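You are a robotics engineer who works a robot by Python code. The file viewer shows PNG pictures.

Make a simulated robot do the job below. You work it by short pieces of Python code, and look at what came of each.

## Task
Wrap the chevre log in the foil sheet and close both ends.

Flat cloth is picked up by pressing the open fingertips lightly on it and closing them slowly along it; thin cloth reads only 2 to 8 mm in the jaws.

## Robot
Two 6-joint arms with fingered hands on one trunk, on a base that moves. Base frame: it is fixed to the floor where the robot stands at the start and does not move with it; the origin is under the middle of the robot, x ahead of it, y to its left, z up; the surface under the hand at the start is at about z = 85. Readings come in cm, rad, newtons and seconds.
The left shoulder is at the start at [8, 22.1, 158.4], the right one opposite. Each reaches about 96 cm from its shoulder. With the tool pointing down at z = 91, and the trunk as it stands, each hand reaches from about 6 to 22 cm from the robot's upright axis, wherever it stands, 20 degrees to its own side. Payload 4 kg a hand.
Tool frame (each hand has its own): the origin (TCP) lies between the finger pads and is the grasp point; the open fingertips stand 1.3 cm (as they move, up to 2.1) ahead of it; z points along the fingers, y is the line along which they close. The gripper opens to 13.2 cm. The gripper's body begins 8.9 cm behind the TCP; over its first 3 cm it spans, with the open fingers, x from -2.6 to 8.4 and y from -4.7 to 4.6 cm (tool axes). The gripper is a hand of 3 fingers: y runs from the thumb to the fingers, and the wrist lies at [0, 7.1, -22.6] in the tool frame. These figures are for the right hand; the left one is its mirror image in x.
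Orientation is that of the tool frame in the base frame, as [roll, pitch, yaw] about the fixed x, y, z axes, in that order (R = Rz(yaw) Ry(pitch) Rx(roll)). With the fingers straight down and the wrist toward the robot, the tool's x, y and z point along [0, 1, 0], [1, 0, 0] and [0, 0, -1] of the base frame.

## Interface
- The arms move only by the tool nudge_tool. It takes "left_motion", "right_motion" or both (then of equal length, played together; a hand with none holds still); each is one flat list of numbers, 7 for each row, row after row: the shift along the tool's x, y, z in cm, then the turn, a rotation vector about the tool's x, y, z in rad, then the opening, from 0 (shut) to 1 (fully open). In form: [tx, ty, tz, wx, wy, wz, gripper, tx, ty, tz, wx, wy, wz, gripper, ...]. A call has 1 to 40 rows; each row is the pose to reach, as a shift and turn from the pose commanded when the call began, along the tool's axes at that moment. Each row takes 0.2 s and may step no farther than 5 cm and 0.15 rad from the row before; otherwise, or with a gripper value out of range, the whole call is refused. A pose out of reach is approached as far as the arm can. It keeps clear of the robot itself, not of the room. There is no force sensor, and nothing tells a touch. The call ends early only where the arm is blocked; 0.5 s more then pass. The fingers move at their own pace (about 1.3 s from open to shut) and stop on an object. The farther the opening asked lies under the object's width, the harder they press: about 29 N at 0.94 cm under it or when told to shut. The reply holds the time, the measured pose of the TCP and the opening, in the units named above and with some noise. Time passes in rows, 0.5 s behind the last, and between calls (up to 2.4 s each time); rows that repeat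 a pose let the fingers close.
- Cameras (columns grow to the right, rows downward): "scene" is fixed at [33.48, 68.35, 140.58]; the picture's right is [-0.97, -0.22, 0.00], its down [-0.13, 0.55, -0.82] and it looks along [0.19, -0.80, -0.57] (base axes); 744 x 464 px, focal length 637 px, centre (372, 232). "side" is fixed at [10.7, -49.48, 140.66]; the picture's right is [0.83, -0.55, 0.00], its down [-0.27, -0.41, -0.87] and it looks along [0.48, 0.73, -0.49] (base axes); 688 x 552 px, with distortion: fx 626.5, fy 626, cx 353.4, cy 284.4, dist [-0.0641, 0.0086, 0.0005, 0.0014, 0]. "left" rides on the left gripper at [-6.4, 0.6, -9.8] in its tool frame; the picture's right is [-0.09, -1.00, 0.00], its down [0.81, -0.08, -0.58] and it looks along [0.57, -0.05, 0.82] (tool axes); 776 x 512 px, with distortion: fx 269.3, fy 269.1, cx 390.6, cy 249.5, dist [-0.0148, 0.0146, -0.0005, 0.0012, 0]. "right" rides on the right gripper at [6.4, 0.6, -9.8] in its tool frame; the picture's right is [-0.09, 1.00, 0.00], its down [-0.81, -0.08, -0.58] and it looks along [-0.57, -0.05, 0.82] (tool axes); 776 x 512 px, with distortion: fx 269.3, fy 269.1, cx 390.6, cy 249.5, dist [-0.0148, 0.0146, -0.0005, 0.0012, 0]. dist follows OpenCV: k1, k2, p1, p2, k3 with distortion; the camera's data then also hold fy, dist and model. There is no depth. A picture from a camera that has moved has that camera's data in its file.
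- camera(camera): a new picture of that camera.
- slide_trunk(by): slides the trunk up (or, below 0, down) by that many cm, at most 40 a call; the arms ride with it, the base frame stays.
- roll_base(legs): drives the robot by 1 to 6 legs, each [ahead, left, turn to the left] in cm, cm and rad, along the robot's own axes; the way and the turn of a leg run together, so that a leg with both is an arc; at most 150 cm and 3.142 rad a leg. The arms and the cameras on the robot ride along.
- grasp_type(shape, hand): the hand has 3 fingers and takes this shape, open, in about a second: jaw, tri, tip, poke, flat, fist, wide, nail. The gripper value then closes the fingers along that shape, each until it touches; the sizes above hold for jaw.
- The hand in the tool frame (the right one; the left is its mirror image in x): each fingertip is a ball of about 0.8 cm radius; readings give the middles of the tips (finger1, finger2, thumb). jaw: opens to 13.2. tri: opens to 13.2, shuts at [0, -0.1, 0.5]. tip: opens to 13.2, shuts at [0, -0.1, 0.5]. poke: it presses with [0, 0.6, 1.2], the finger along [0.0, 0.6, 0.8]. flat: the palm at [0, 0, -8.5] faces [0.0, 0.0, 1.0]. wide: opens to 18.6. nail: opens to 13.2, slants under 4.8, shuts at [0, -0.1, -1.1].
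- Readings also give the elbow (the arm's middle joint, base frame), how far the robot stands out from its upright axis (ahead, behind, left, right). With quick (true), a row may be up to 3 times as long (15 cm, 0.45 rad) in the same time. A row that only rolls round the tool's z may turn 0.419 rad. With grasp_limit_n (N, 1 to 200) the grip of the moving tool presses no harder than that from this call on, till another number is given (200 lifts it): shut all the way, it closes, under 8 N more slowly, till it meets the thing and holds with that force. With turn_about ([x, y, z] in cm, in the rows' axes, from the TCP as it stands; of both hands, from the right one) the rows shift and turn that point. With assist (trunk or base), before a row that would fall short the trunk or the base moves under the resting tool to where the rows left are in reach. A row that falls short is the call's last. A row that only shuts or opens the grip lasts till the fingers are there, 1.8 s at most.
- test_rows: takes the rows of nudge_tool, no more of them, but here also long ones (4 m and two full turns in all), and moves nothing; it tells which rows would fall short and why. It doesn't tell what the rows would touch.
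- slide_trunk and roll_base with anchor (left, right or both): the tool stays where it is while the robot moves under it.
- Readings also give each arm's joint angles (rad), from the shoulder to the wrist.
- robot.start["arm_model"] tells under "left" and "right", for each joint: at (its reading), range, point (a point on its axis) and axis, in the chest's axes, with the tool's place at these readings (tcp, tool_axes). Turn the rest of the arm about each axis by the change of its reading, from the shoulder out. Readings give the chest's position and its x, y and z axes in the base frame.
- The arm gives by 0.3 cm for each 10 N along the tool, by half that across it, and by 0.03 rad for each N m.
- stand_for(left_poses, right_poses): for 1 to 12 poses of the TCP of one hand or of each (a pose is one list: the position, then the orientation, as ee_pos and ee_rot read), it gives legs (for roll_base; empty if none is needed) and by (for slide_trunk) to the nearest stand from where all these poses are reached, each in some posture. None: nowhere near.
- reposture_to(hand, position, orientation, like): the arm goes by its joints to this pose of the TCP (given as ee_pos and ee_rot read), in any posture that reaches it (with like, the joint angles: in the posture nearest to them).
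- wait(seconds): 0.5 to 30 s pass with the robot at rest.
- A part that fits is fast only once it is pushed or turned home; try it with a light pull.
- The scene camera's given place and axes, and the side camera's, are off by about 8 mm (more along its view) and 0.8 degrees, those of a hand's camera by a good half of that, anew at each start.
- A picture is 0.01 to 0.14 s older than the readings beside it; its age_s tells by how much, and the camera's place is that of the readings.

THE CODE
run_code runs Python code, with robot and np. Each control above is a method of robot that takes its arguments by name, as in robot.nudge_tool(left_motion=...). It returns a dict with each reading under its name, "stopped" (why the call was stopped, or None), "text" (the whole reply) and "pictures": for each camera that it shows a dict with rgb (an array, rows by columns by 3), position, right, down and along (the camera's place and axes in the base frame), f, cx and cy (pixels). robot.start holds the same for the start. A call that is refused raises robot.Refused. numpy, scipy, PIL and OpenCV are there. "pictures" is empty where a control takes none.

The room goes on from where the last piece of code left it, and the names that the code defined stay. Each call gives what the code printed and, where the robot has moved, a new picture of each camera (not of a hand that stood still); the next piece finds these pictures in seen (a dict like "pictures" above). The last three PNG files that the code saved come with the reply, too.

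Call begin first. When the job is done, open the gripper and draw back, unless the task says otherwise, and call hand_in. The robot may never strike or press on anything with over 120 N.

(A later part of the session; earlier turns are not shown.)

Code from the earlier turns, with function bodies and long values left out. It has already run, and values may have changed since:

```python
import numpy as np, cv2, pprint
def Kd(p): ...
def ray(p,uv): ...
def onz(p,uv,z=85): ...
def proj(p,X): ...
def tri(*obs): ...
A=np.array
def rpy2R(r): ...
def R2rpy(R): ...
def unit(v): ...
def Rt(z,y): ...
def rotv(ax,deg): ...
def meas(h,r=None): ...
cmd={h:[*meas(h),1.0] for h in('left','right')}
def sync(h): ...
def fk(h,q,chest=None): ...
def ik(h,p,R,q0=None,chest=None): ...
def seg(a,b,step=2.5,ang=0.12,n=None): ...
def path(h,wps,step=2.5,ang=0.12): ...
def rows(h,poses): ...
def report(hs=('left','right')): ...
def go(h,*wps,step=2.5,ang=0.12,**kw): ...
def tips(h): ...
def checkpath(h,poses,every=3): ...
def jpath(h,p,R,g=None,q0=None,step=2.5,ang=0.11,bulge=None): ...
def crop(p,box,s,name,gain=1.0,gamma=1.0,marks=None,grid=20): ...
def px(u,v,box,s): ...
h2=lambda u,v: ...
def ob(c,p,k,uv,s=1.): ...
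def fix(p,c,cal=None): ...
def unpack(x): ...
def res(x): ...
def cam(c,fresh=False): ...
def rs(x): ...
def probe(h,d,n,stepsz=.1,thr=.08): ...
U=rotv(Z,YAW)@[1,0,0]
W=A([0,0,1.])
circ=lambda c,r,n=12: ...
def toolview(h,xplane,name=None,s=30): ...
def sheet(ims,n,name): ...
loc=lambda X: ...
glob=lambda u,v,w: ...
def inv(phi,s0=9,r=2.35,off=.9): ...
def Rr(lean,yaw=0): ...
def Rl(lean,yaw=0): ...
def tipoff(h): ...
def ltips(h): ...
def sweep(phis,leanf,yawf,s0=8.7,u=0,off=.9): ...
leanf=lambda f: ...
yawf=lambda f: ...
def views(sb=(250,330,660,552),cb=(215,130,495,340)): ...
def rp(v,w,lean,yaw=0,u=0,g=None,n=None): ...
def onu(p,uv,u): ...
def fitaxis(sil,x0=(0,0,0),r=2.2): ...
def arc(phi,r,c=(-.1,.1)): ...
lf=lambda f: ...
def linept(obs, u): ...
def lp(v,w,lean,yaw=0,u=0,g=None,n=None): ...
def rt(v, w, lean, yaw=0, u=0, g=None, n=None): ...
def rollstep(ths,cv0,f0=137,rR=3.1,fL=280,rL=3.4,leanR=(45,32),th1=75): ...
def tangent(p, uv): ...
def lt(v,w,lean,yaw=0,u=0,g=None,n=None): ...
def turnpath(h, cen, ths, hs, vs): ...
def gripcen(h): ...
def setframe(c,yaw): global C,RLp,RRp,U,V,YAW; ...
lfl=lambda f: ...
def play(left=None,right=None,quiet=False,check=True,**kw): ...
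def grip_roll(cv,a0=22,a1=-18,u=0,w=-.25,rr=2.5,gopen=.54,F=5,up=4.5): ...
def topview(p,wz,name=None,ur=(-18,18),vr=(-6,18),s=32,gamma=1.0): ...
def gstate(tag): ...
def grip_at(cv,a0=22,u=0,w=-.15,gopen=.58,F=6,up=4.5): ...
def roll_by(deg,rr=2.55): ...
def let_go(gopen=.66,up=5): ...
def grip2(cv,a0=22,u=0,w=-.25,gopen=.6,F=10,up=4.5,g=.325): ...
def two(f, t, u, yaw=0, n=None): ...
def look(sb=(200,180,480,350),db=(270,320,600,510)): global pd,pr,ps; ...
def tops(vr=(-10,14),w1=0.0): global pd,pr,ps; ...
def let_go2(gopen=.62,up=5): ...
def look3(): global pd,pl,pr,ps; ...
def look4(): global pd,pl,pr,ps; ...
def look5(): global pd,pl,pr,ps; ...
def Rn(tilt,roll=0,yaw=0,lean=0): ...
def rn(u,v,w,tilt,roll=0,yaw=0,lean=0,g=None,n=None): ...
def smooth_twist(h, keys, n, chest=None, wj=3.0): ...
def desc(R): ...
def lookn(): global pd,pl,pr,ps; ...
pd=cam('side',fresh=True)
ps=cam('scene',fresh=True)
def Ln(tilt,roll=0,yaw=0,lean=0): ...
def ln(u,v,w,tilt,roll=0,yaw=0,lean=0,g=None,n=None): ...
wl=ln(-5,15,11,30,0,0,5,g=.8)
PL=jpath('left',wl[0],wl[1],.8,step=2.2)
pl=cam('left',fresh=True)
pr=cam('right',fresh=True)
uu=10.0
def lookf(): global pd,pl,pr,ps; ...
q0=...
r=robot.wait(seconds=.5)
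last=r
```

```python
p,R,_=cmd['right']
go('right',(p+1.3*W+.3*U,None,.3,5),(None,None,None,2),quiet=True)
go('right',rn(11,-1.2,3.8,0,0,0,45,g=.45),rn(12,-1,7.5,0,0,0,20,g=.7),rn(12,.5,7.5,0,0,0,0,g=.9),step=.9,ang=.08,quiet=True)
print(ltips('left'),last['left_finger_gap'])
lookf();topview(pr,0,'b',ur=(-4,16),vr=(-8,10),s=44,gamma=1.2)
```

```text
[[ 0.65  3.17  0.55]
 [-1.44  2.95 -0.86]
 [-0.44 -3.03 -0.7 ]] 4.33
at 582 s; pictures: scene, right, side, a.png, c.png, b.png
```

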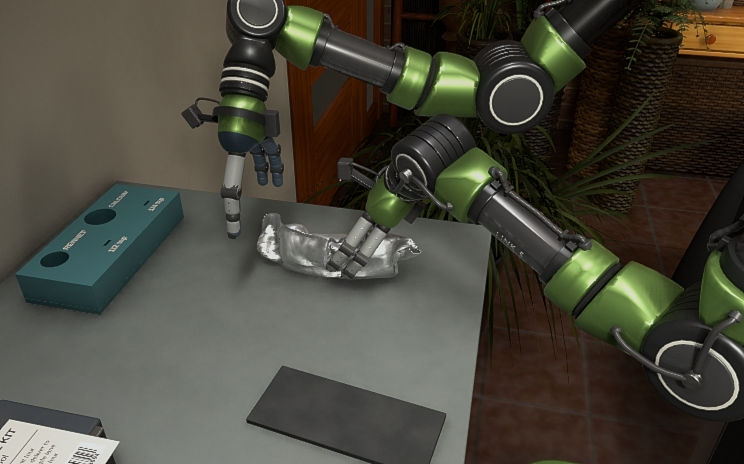

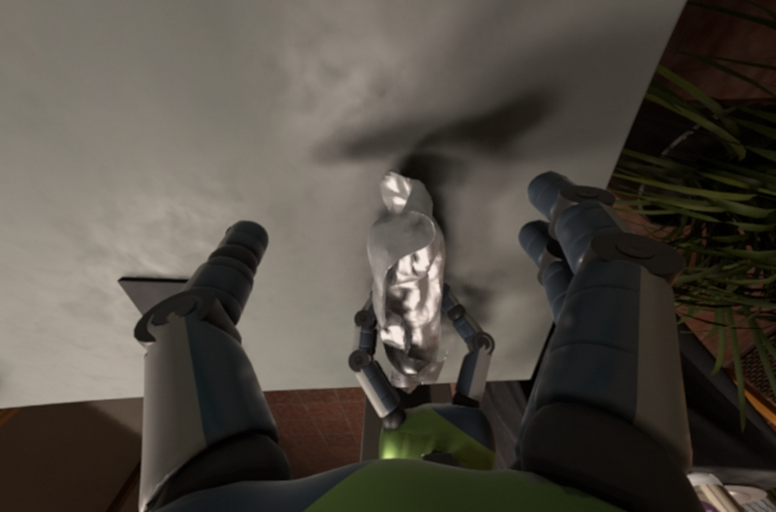

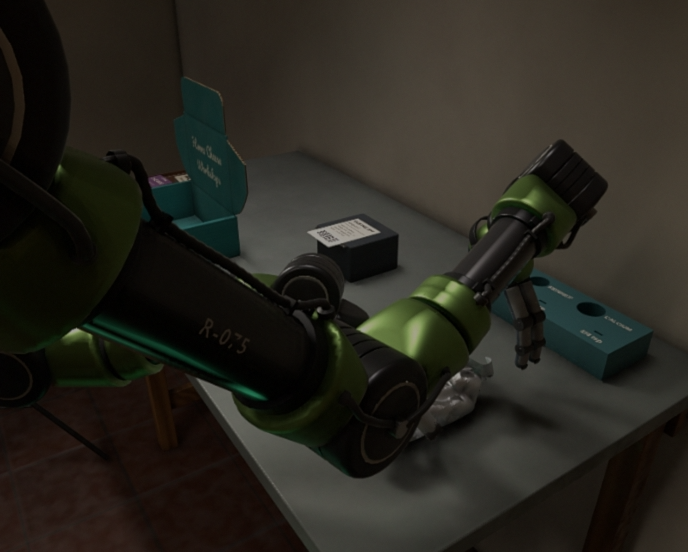

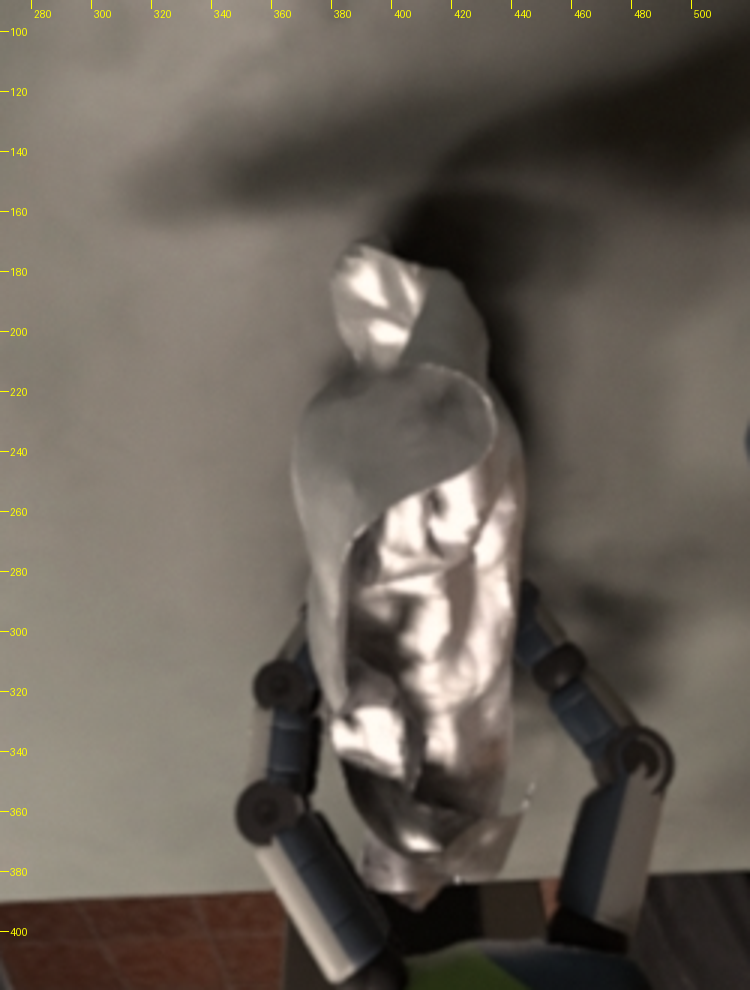

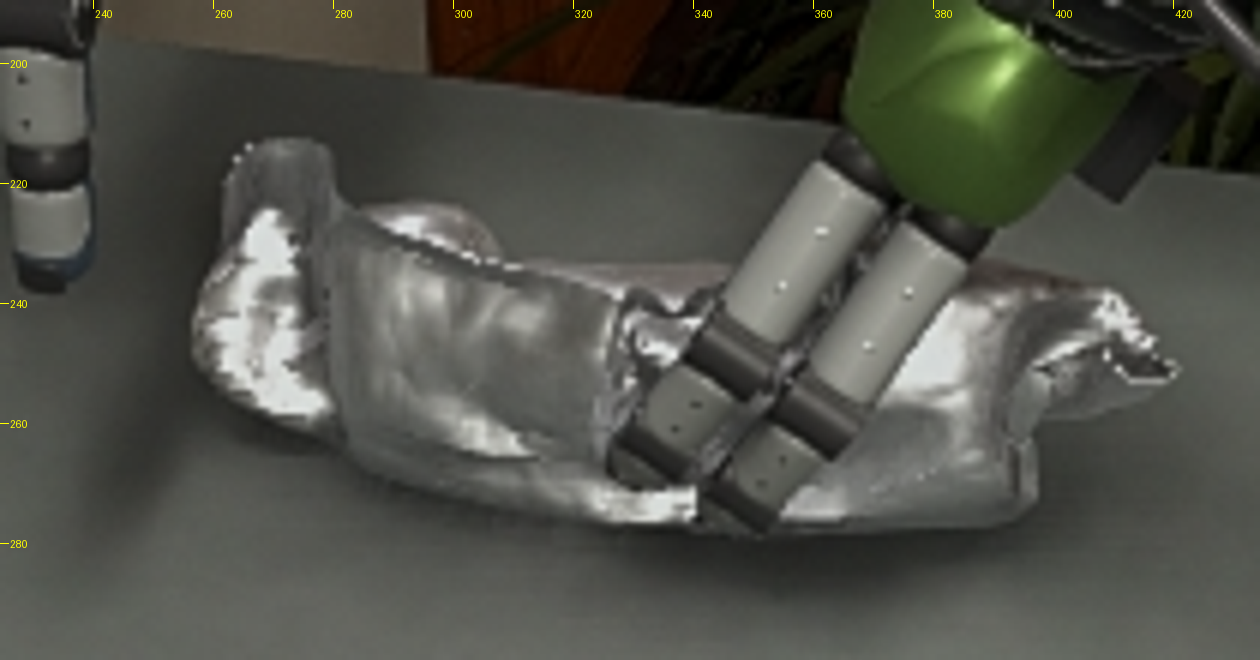

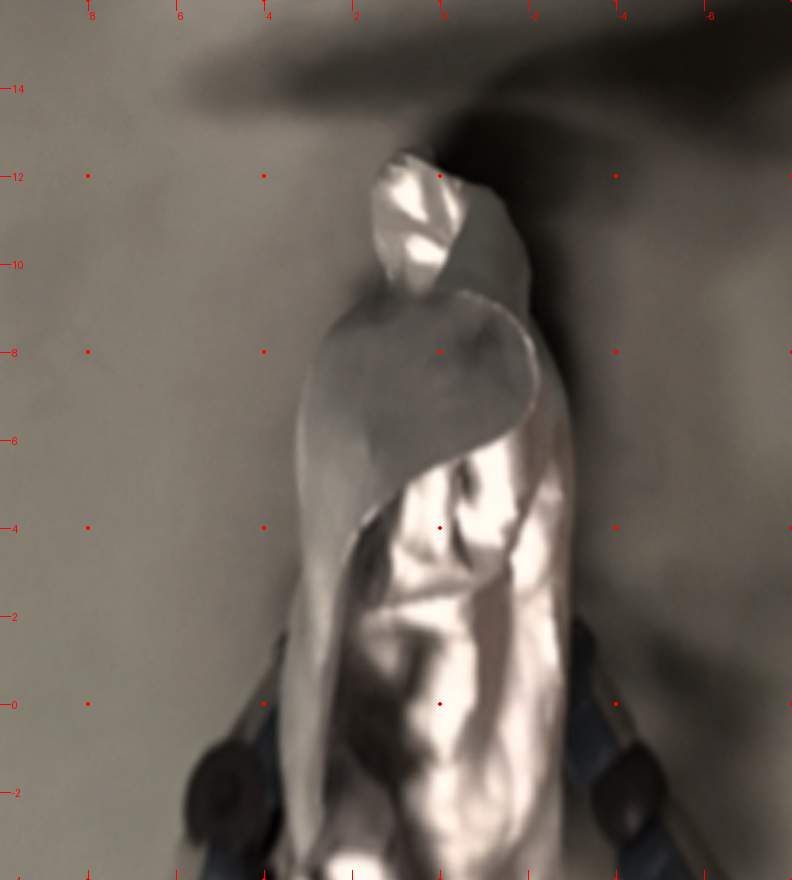

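```python
uu=10.3
go('right',rn(uu+.3,0,6.5,0,0,0,-8,g=.5),rn(uu,0,.7,0,0,0,-8,g=.45),step=.9,quiet=True);gstate('down')
go('right',rn(uu,0,.6,0,0,0,-8,g=.15,n=5),rn(uu-.1,0,.6,0,0,0,-8,g=0,n=3),(None,None,0,4),quiet=True,grasp_limit_n=7);gstate('shut')
if last['right_finger_gap']<2.2:
    go('right',rn(9.9,0,.5,0,0,0,28,n=9),rn(9.6,0,.6,0,0,0,61,n=9),quiet=True);gstate('twist')
print(ltips('left'),last['left_finger_gap'])
lookf()
```

```text
down gap 5.9 centre [10.68  0.27  0.68] tips [-3.55  1.21 -3.53  1.17  4.09  0.17]
shut gap 0.59 centre [10.36  0.03  0.83] tips [-0.7   0.77 -0.69  0.79  0.75  0.88]
twist gap 0.15 centre [9.75 0.09 0.62] tips [-0.02 -0.02 -0.17  0.13  0.29  1.18]
[[ 0.56  3.14  0.49]
 [-1.49  2.9  -0.83]
 [-0.51 -3.04 -0.64]] 4.37
at 593 s; pictures: scene, right, side, a.png, c.png
```

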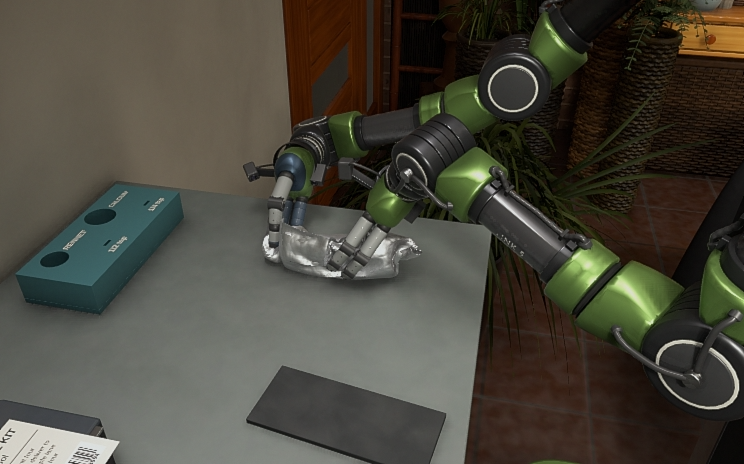

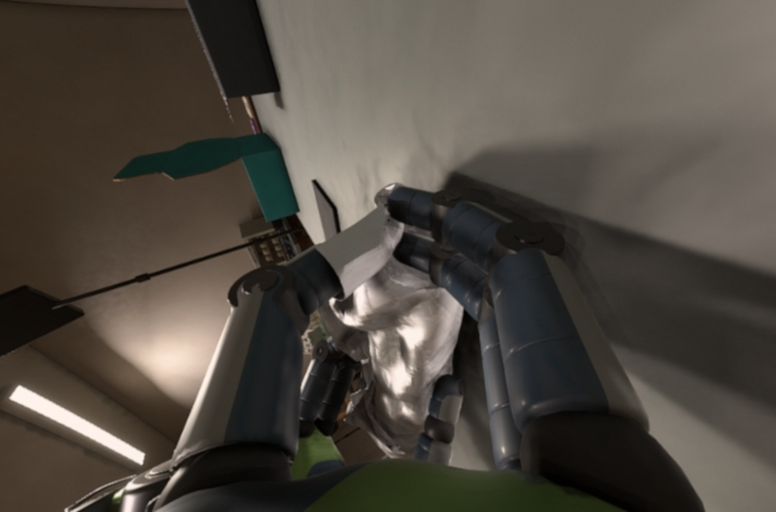

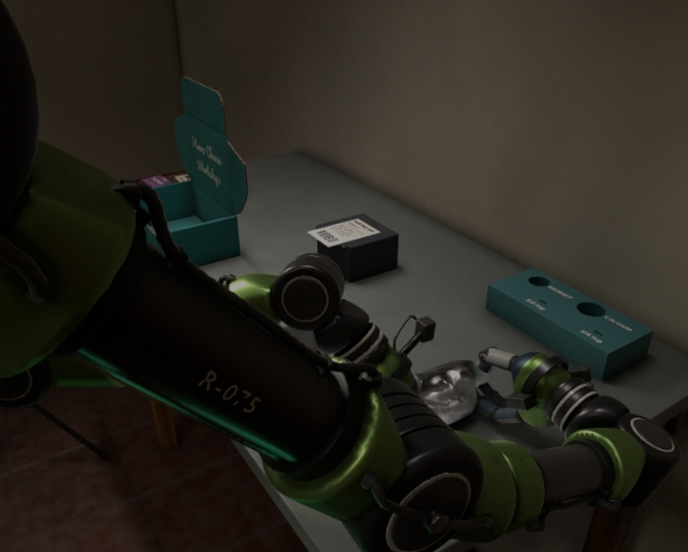

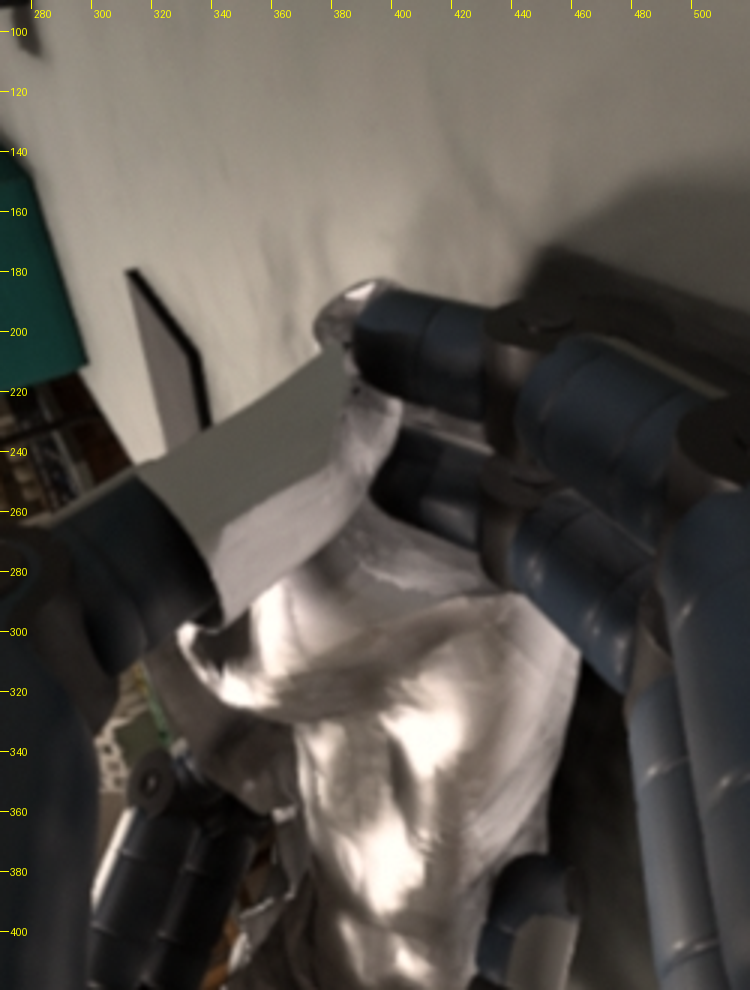

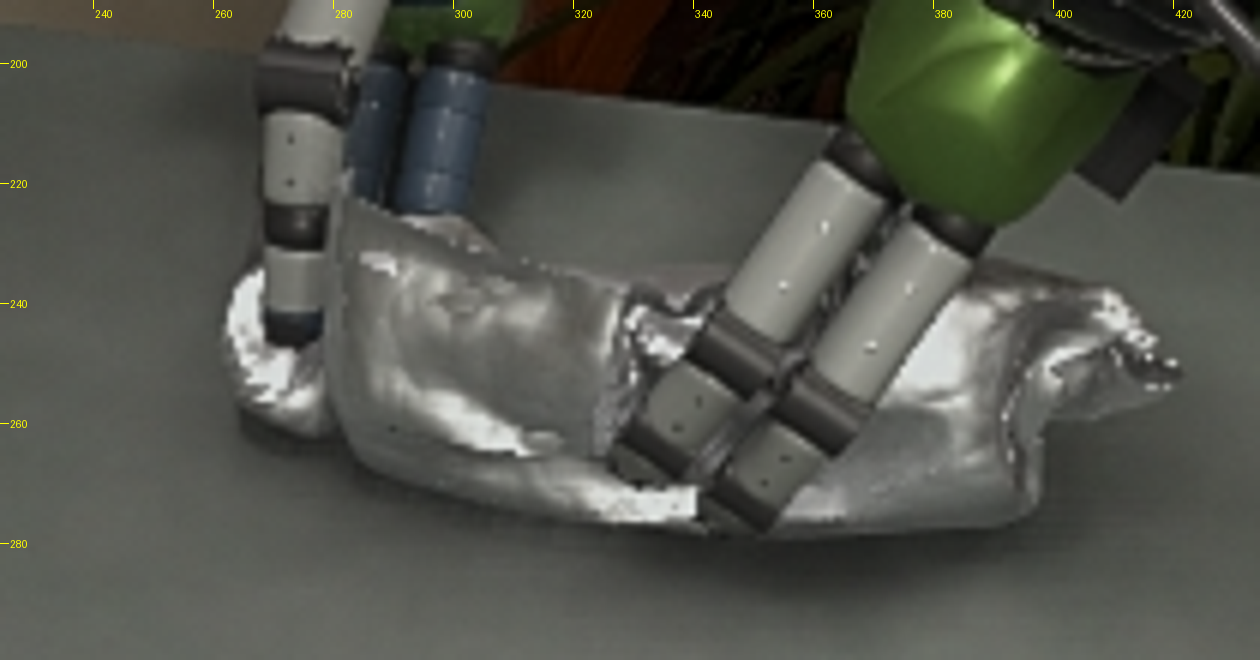

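```python
go('left',ln(-.5,.2,0,32,0,0,-4,g=.6,n=4),(None,None,None,2),quiet=True)
go('left',ln(-4.5,1,7,32,0,0,0,g=.7),ln(-4,9,10,22,0,0,22),step=1.1,ang=.09,quiet=True)
last=robot.grasp_type(shape='flat',hand='left');cmd['left'][2]=1;TL=tipoff('left');print(TL)
P=path('left',[lp(9,6,45,6,u=3.5)],1.5,.09);checkpath('left',P,3);play(left=P,quiet=True)
pl=cam('left',fresh=True);pr=cam('right',fresh=True);pd=cam('side',fresh=True)
crop(pl,(300,80,560,400),3,'a',gamma=1,marks=[glob(u,2,4) for u in (1,3,5,7)]+[glob(u,0,2.2) for u in (1,3,5,7)]);crop(pr,(270,140,520,480),3,'b',gamma=1.1)
```

```text
[0.   2.37 1.61]
0 [49.89  6.31 97.53] [-0.   -0.02  0.    2.11  1.11 -1.54  1.84] 0.0
3 [53.75  5.97 96.74] [ 0.07  0.13  0.    1.82  1.34 -1.57  1.85] 0.0
5 [56.33  5.74 96.22] [ 0.1   0.24  0.    1.6   1.48 -1.59  1.84] 0.0
at 601 s; pictures: scene, left, side, a.png, b.png
```

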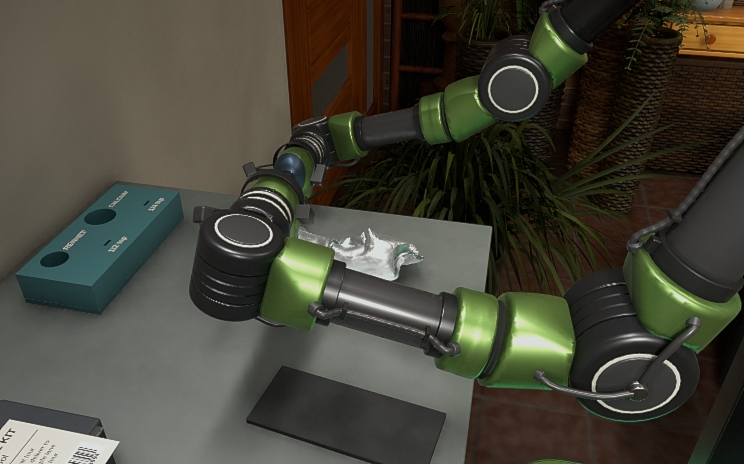

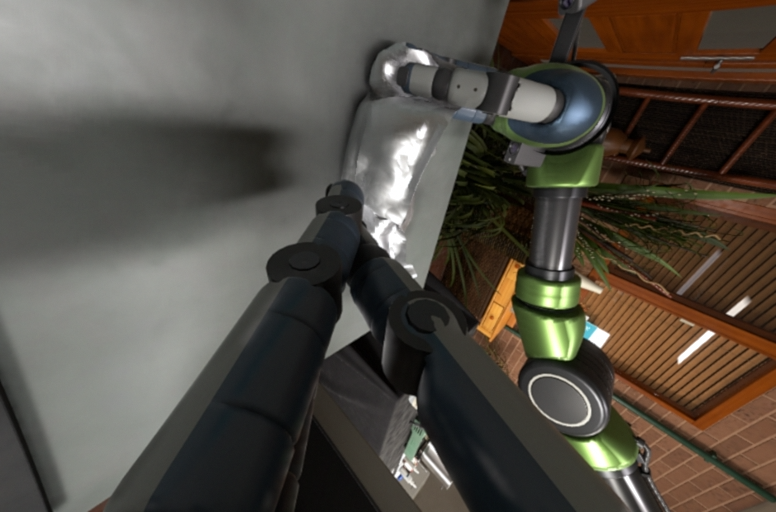

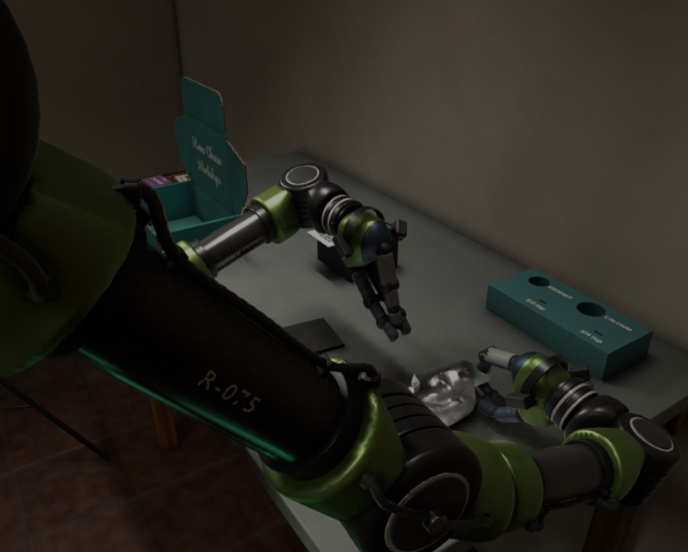

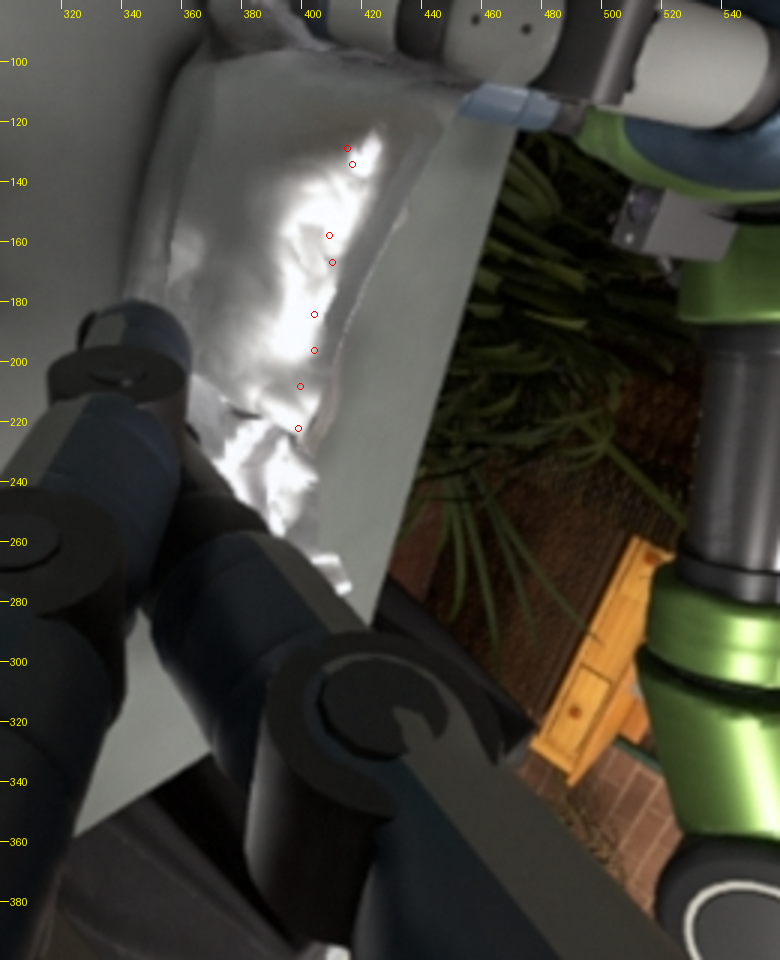

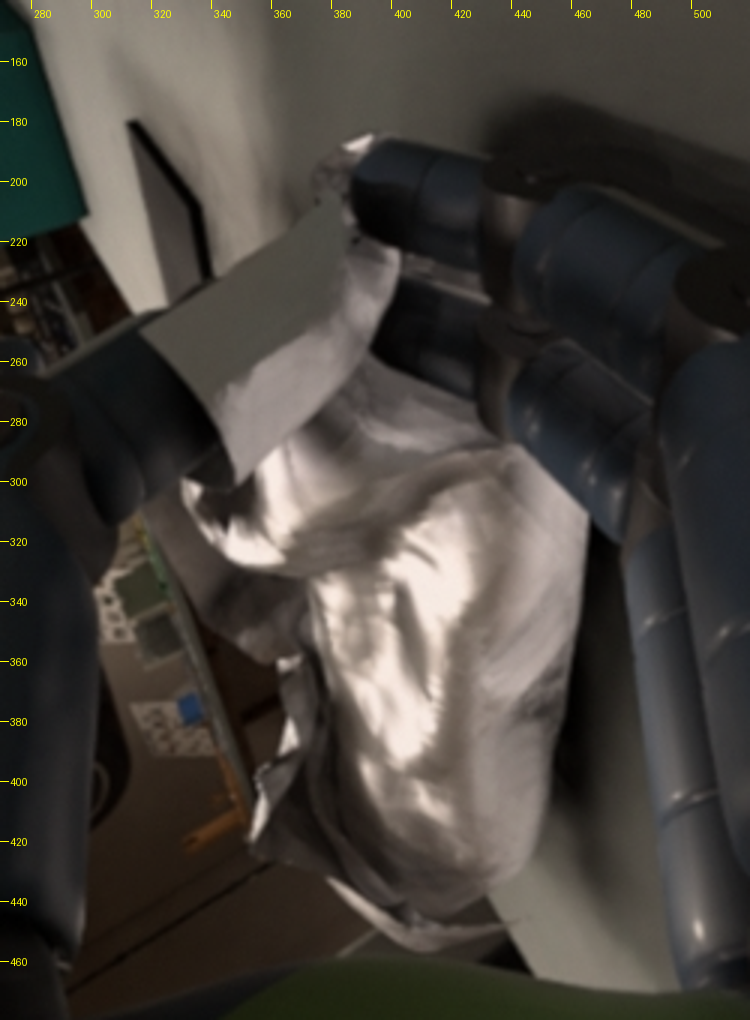

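```python
def smooth(u,vc=0,wend=3.25,lean=42,vend=.1):
    go('left',lp(vc+5.2,4.0,lean,2,u=u),step=1,quiet=True)
    go('left',lp(vc+2.4,3.9,lean,2,u=u),lp(vc+1.0,3.7,lean,2,u=u),lp(vc+vend,wend,lean,2,u=u),(None,None,None,2),step=.3,quiet=True)
    print(u,ltips('left')[:2].ravel(),last['right_finger_gap'])
smooth(3.2)
pr=cam('right',fresh=True);crop(pr,(270,140,520,480),2.6,'b',gamma=1.1)
go('left',lp(.8,6,42,2,u=3.2),lp(5.5,6,42,2,u=5.5),step=.9,quiet=True)
smooth(5.6,wend=3.4)
pr=cam('right',fresh=True);crop(pr,(270,140,520,480),2.6,'c',gamma=1.1)
go('left',lp(.8,6.5,42,2,u=5.4),lp(9,6,42,4,u=2),step=.9,quiet=True)
pr=cam('right',fresh=True);crop(pr,(270,140,520,480),2.6,'a',gamma=1.1)
```

```text
3.2 [ 4.49  0.09  3.35  2.16 -0.14  3.49] 0.12
5.6 [ 6.83 -0.2   3.97  4.43  0.17  3.38] 0.12
at 619 s; pictures: scene, left, side, b.png, c.png, a.png
```

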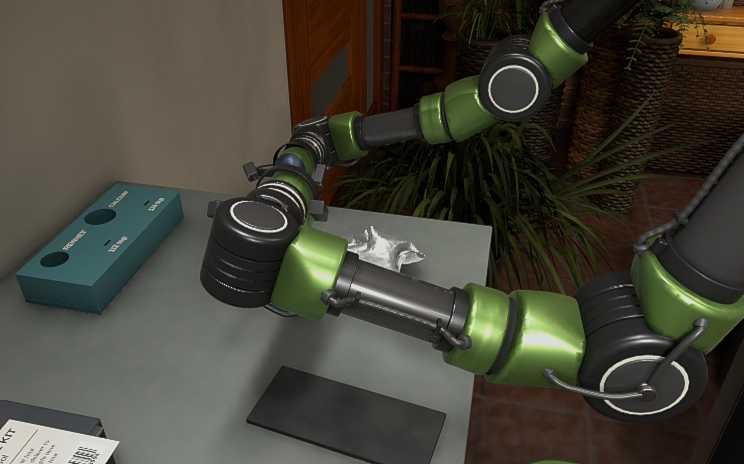

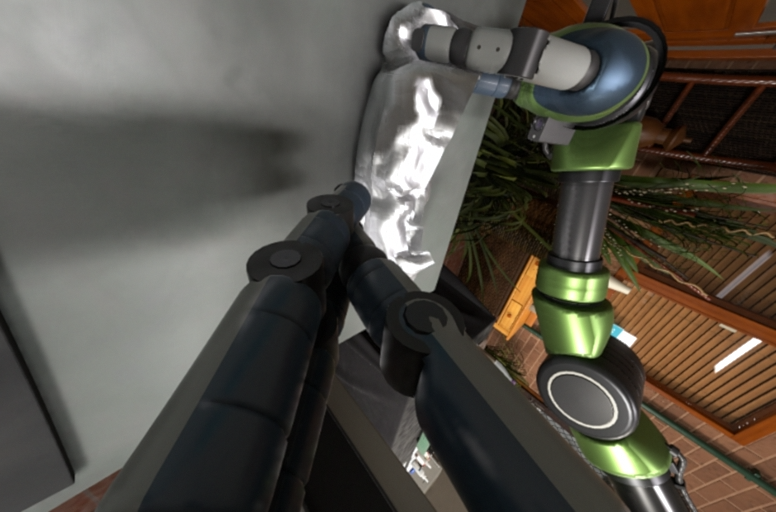

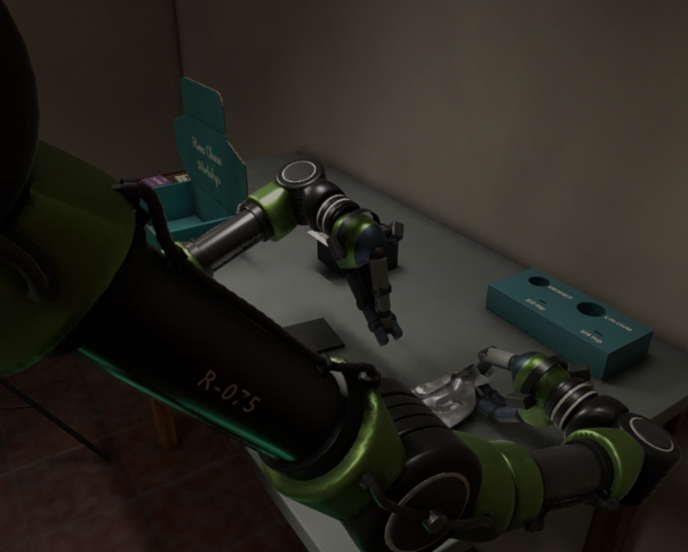

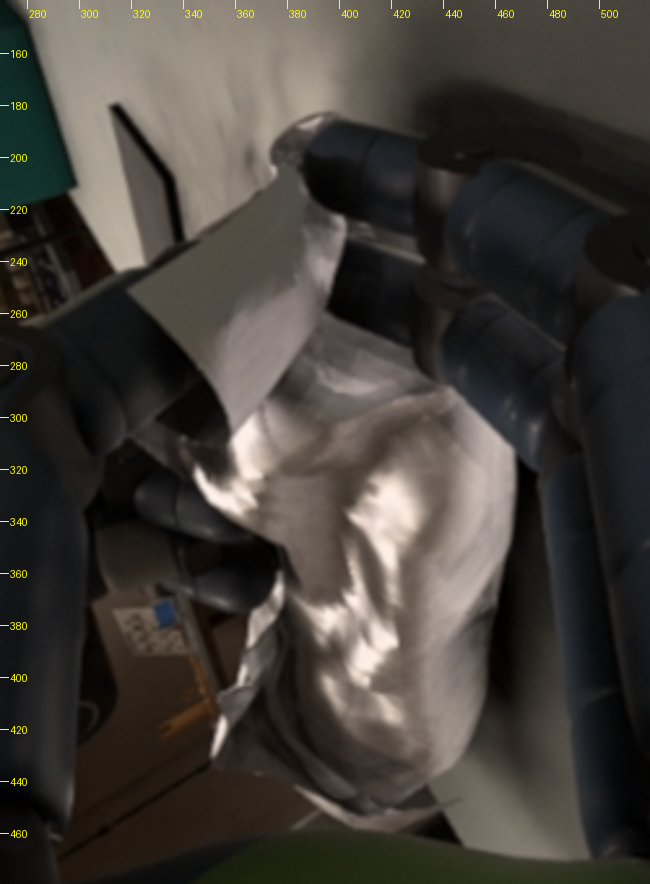

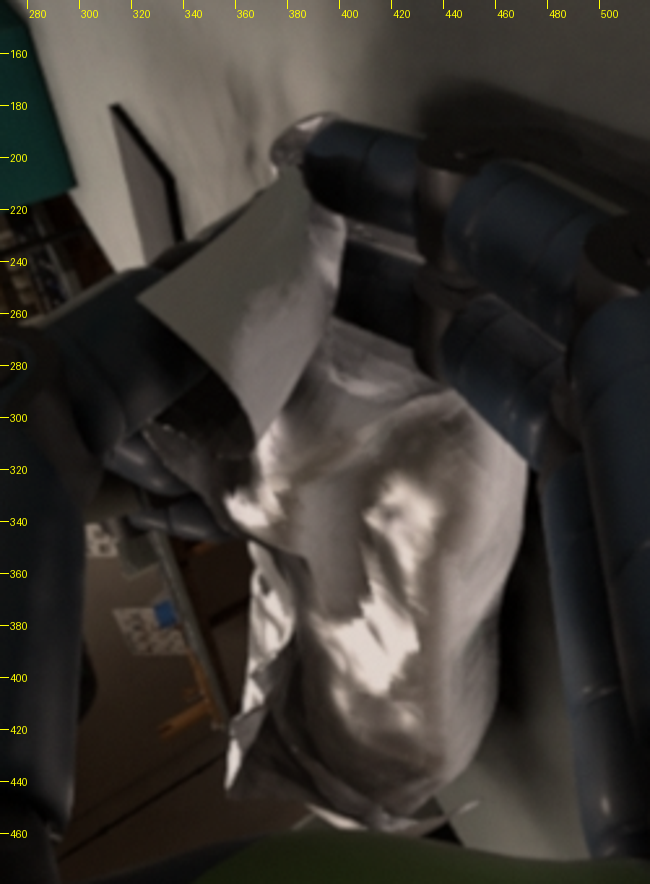

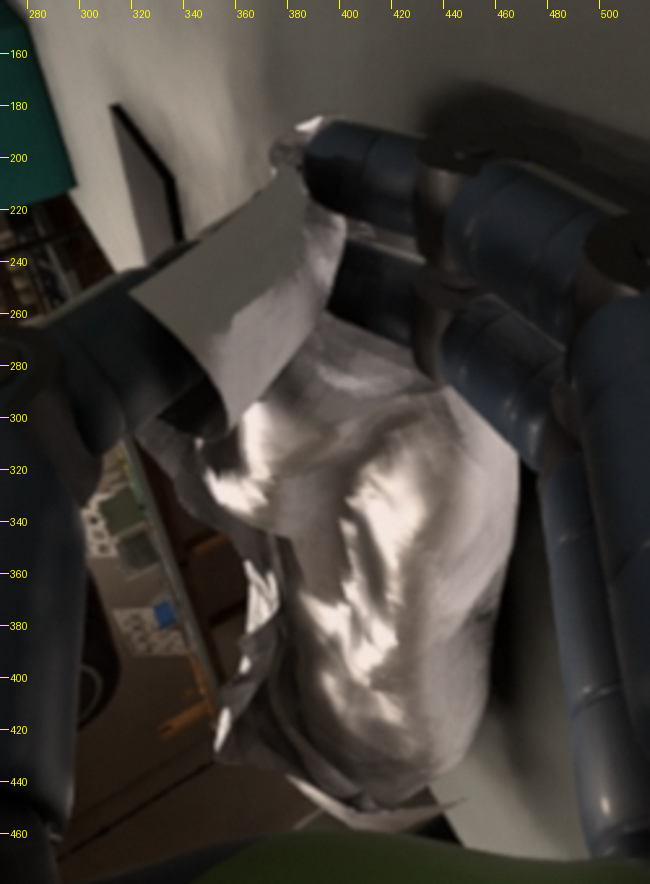

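```python
print(last['left_fingertips'])
last=robot.grasp_type(shape='flat',hand='left');print(last['left_fingertips']);TL=tipoff('left')
def press(u,vc=0,wend=3.35,lean=30,v0=1.6,vend=.1,w0=6.3):
    go('left',lp(vc+v0,w0,lean,2,u=u),step=1.2,ang=.08,quiet=True)
    go('left',lp(vc+(v0+vend)/2,4.2,lean,2,u=u),lp(vc+vend,wend,lean,2,u=u),(None,None,None,2),step=.35,quiet=True)
    print(u,ltips('left')[:2].ravel(),last['right_finger_gap'])
    go('left',lp(vc+vend+.3,w0,lean,2,u=u),step=.9,quiet=True)
press(-.6,vc=-.2)
press(-4.4,vc=-.4)
go('left',lp(9,7,40,4,u=-2),step=1.2,quiet=True)
pr=cam('right',fresh=True);crop(pr,(270,140,520,480),2.6,'a',gamma=1.1)
pl=cam('left',fresh=True);crop(pl,(300,0,560,340),2.8,'b',gamma=1)
```

```text
[[-1.13, 1.88, 1.53], [1.18, 2.28, 1.64], [-0.09, 2.2, 0.18]]
[[-1.13, 1.88, 1.53], [1.18, 2.28, 1.64], [-0.09, 2.2, 0.18]]
-0.6 [ 0.53 -0.18  3.5  -1.8  -0.1   3.41] 0.12
-4.4 [-3.11 -0.41  3.5  -5.38 -0.46  3.34] 0.12
at 634 s; pictures: scene, left, side, a.png, b.png
```

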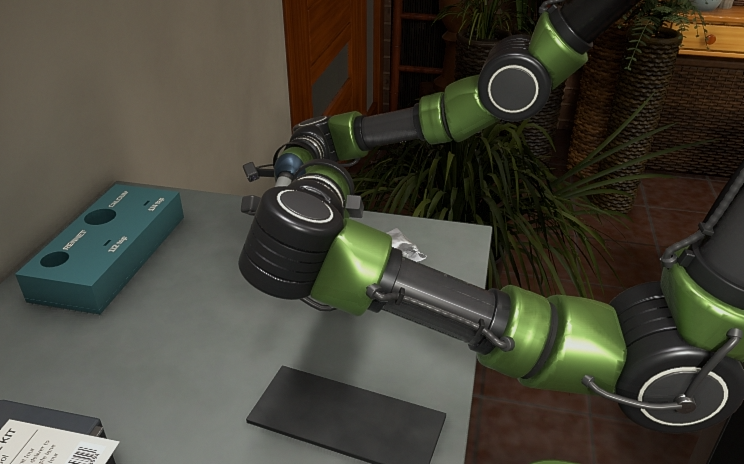

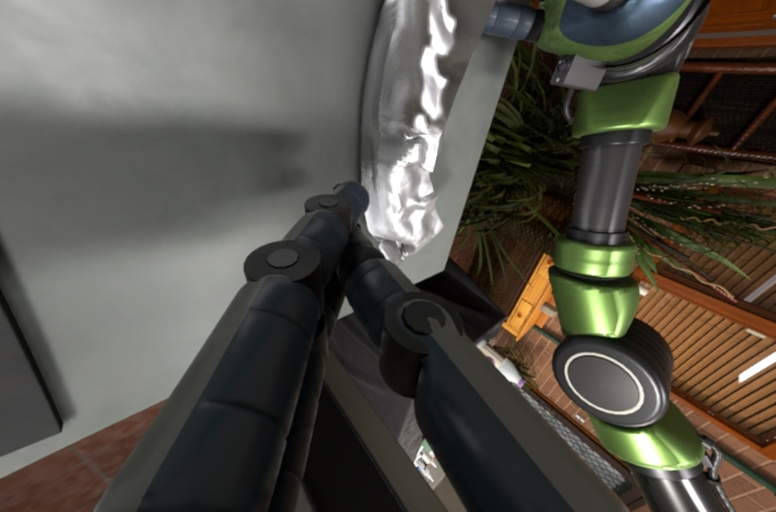

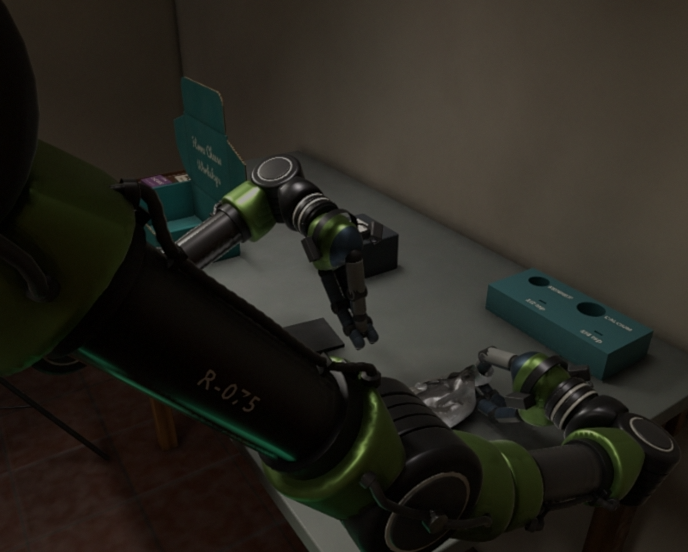

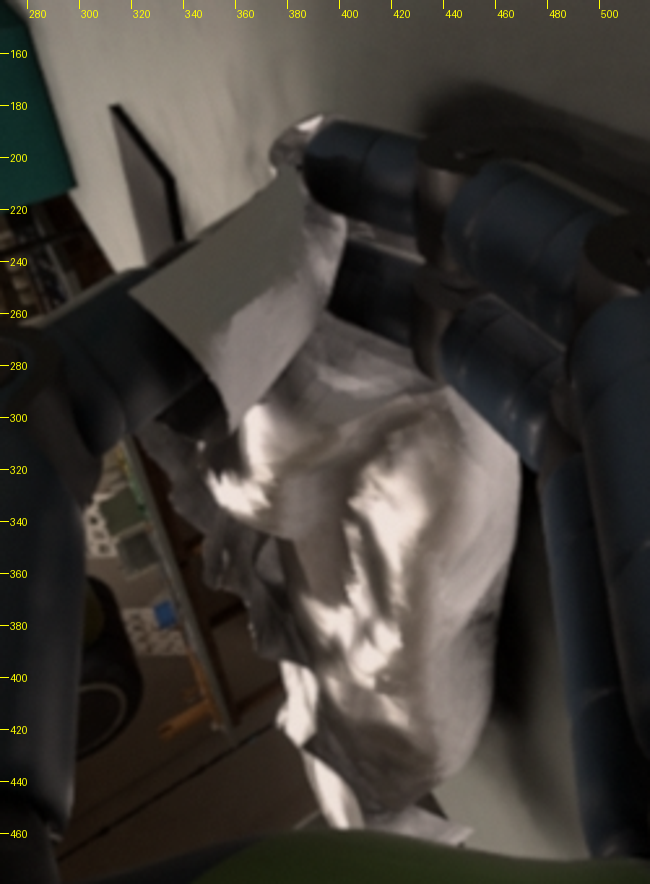

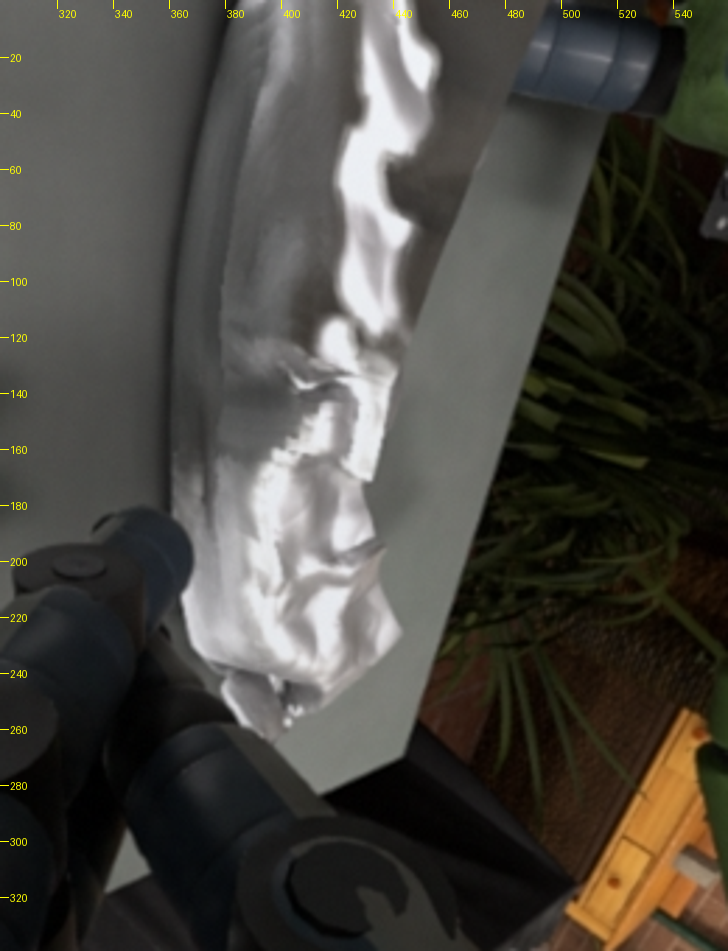

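```python
p,R,_=cmd['right']
go('right',(p+1.3*W+.3*U,None,.3,5),(None,None,None,2),quiet=True)
go('right',rn(11,-1.2,3.8,0,0,0,45,g=.45),rn(12,-1,7.5,0,0,0,20,g=.7),step=.9,ang=.08,quiet=True)
go('left',lp(20,12,35,8,u=4),step=2,quiet=True)
PL=jpath('left',A([76,20,113.]),Rl(10,0),1,step=2.2);checkpath('left',PL,5);play(left=PL,quiet=True)
go('right',rn(5,0,10,0,0,0,0,g=.9),step=1.5,quiet=True)
pr=cam('right',fresh=True);ps=cam('scene',fresh=True)
topview(pr,0,'b',ur=(-16,15),vr=(-8,8),s=32,gamma=1.3);crop(ps,(235,195,445,305),6,'c',gamma=1.1)
```

```text
0 [ 58.93  17.   102.04] [ 0.26  0.41  0.    1.65  1.36 -1.82  2.01] 0.0
5 [ 67.93  18.92 104.7 ] [ 0.2   0.71  0.    1.31  1.18 -1.85  1.92] 0.0
10 [ 74.32  19.85 110.17] [ 0.15  1.01  0.    0.96  1.01 -1.89  1.83] 0.0
12 [ 76.  20. 113.] [ 0.13  1.13  0.    0.82  0.93 -1.91  1.79] 0.0
at 646 s; pictures: scene, right, left, side, b.png, c.png
```

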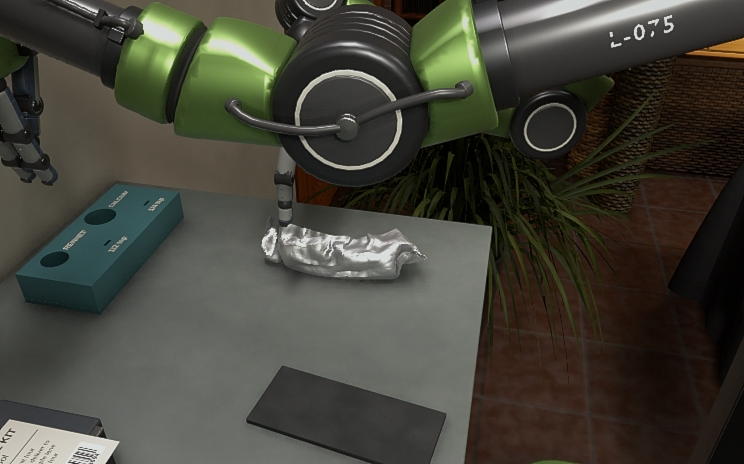

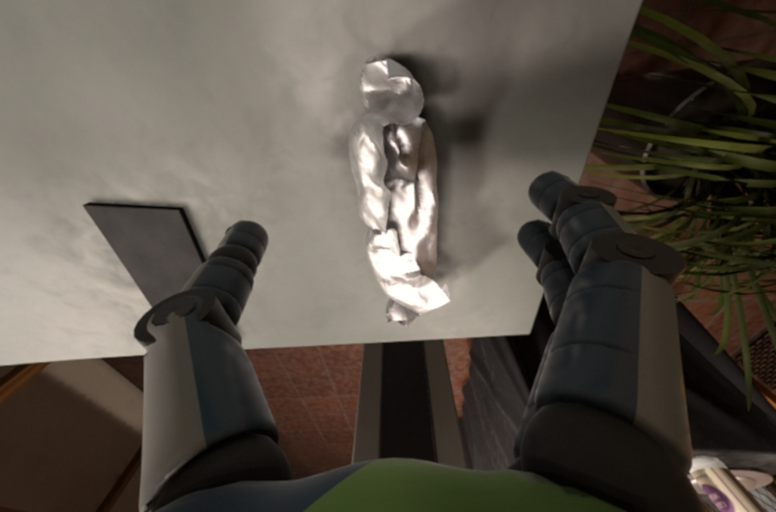

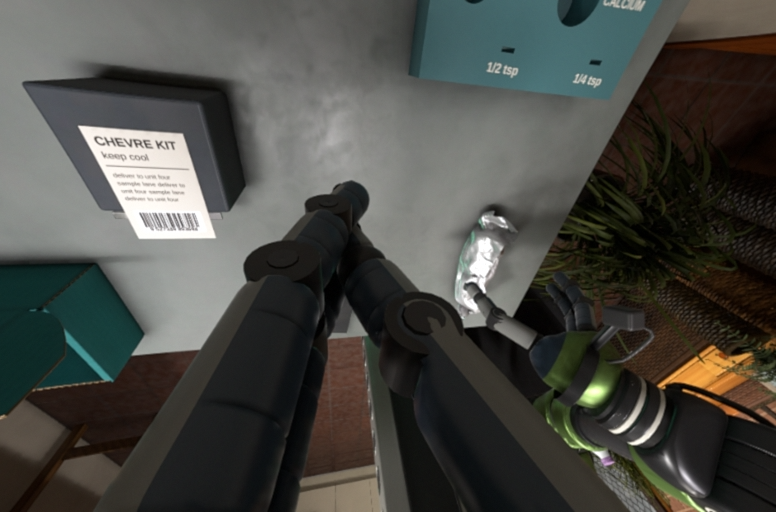

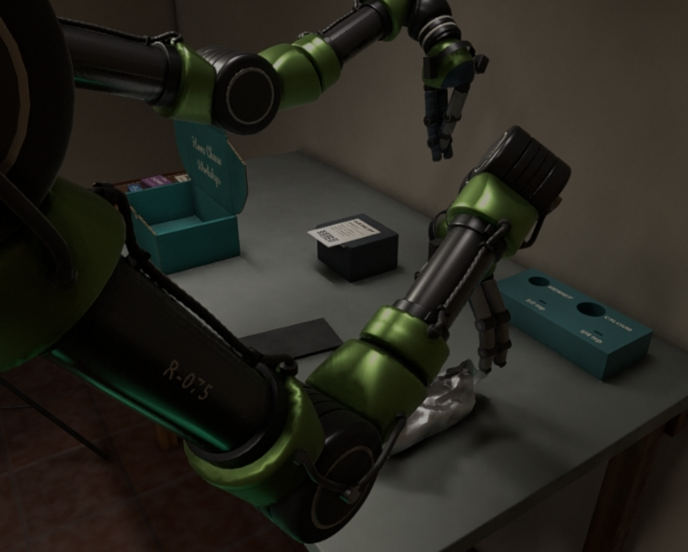

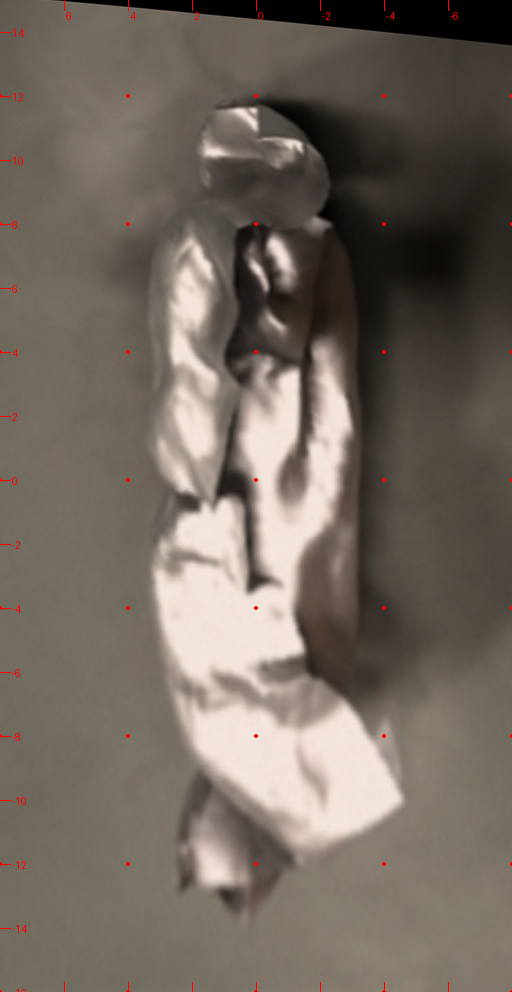

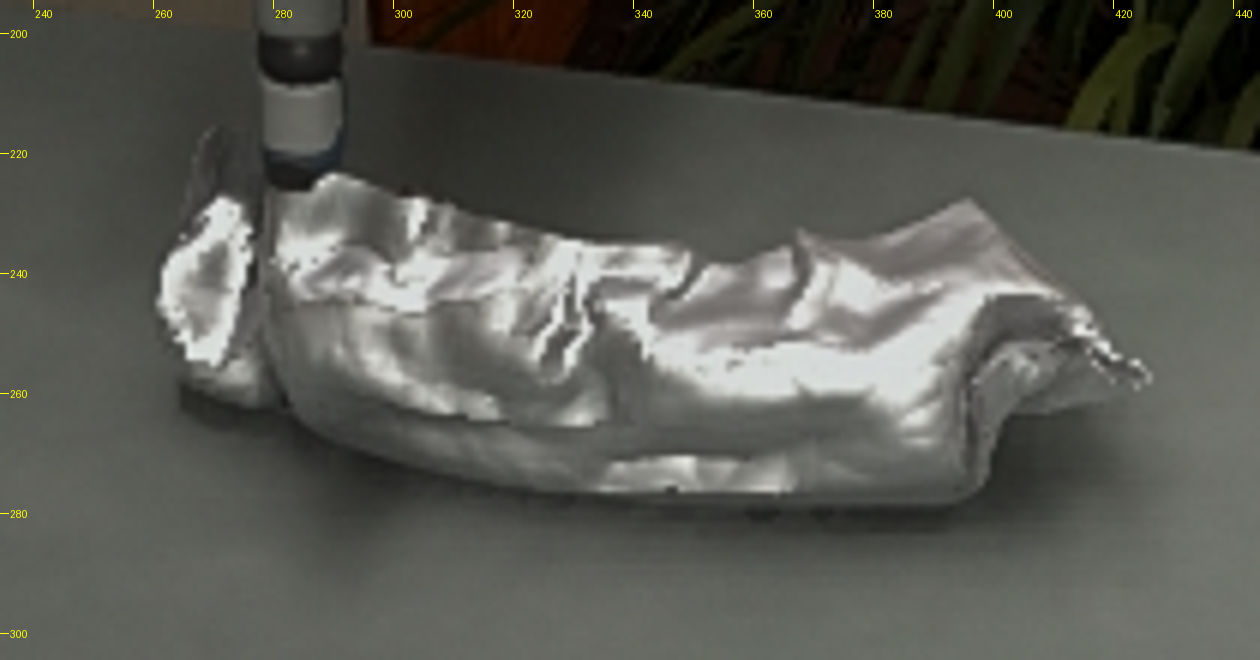

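```python
go('right',rn(-4,-8,11,18,0,0,8,g=.75),rn(-15,-2,7,42,0,0,8,g=.7),step=2,ang=.1,quiet=True);print(last['right_joint angles'])
last=robot.grasp_type(shape='jaw',hand='left');cmd['left'][2]=1
wl=ln(3,4,10,6,0,0,10,g=.65)
PL=jpath('left',wl[0],wl[1],.65,step=2.2);checkpath('left',PL,5);play(left=PL,quiet=True,grasp_limit_n=10)
go('left',ln(2.6,.1,6,6,0,0,2,g=.6),ln(2.6,.1,-.1,6,0,0,0),step=1,quiet=True)
go('left',ln(2.6,-.2,-.2,6,0,0,0,g=.42,n=6),quiet=True);print(ltips('left'),last['left_finger_gap'])
go('left',(None,None,.32,1),(None,None,.32,4),quiet=True);print(ltips('left'),last['left_finger_gap'])
pr=cam('right',fresh=True);ps=cam('scene',fresh=True);pd=cam('side',fresh=True)
crop(pr,(300,60,500,260),4.5,'a',gamma=1.1);topview(pr,1,'b',ur=(-15,-2),vr=(-8,8),s=50);crop(ps,(360,210,440,290),10,'c')
```

```text
[-0.527, -0.581, 0.0, 2.449, 0.478, -0.885, 1.766]
0 [ 75.5   18.55 111.61] [ 0.11  1.09  0.    0.87  0.93 -1.89  1.81] 0.0
5 [ 71.29  11.59 105.36] [-0.    0.83  0.    1.19  0.9  -1.83  1.9 ] 0.0
10 [ 64.5    5.66 100.64] [-0.11  0.58  0.    1.5   0.86 -1.78  1.99] 0.0
15 [55.73  1.35 97.84] [-0.21  0.34  0.    1.81  0.83 -1.72  2.07] 0.0
[[ 3.9   3.29 -0.06]
 [ 1.43  3.12 -0.34]
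 [ 2.75 -3.29 -0.04]] 4.78
[[ 3.89  3.31 -0.06]
 [ 1.42  3.14 -0.34]
 [ 2.62 -3.01 -0.06]] 4.65
at 662 s; pictures: scene, right, left, side, a.png, b.png, c.png
```

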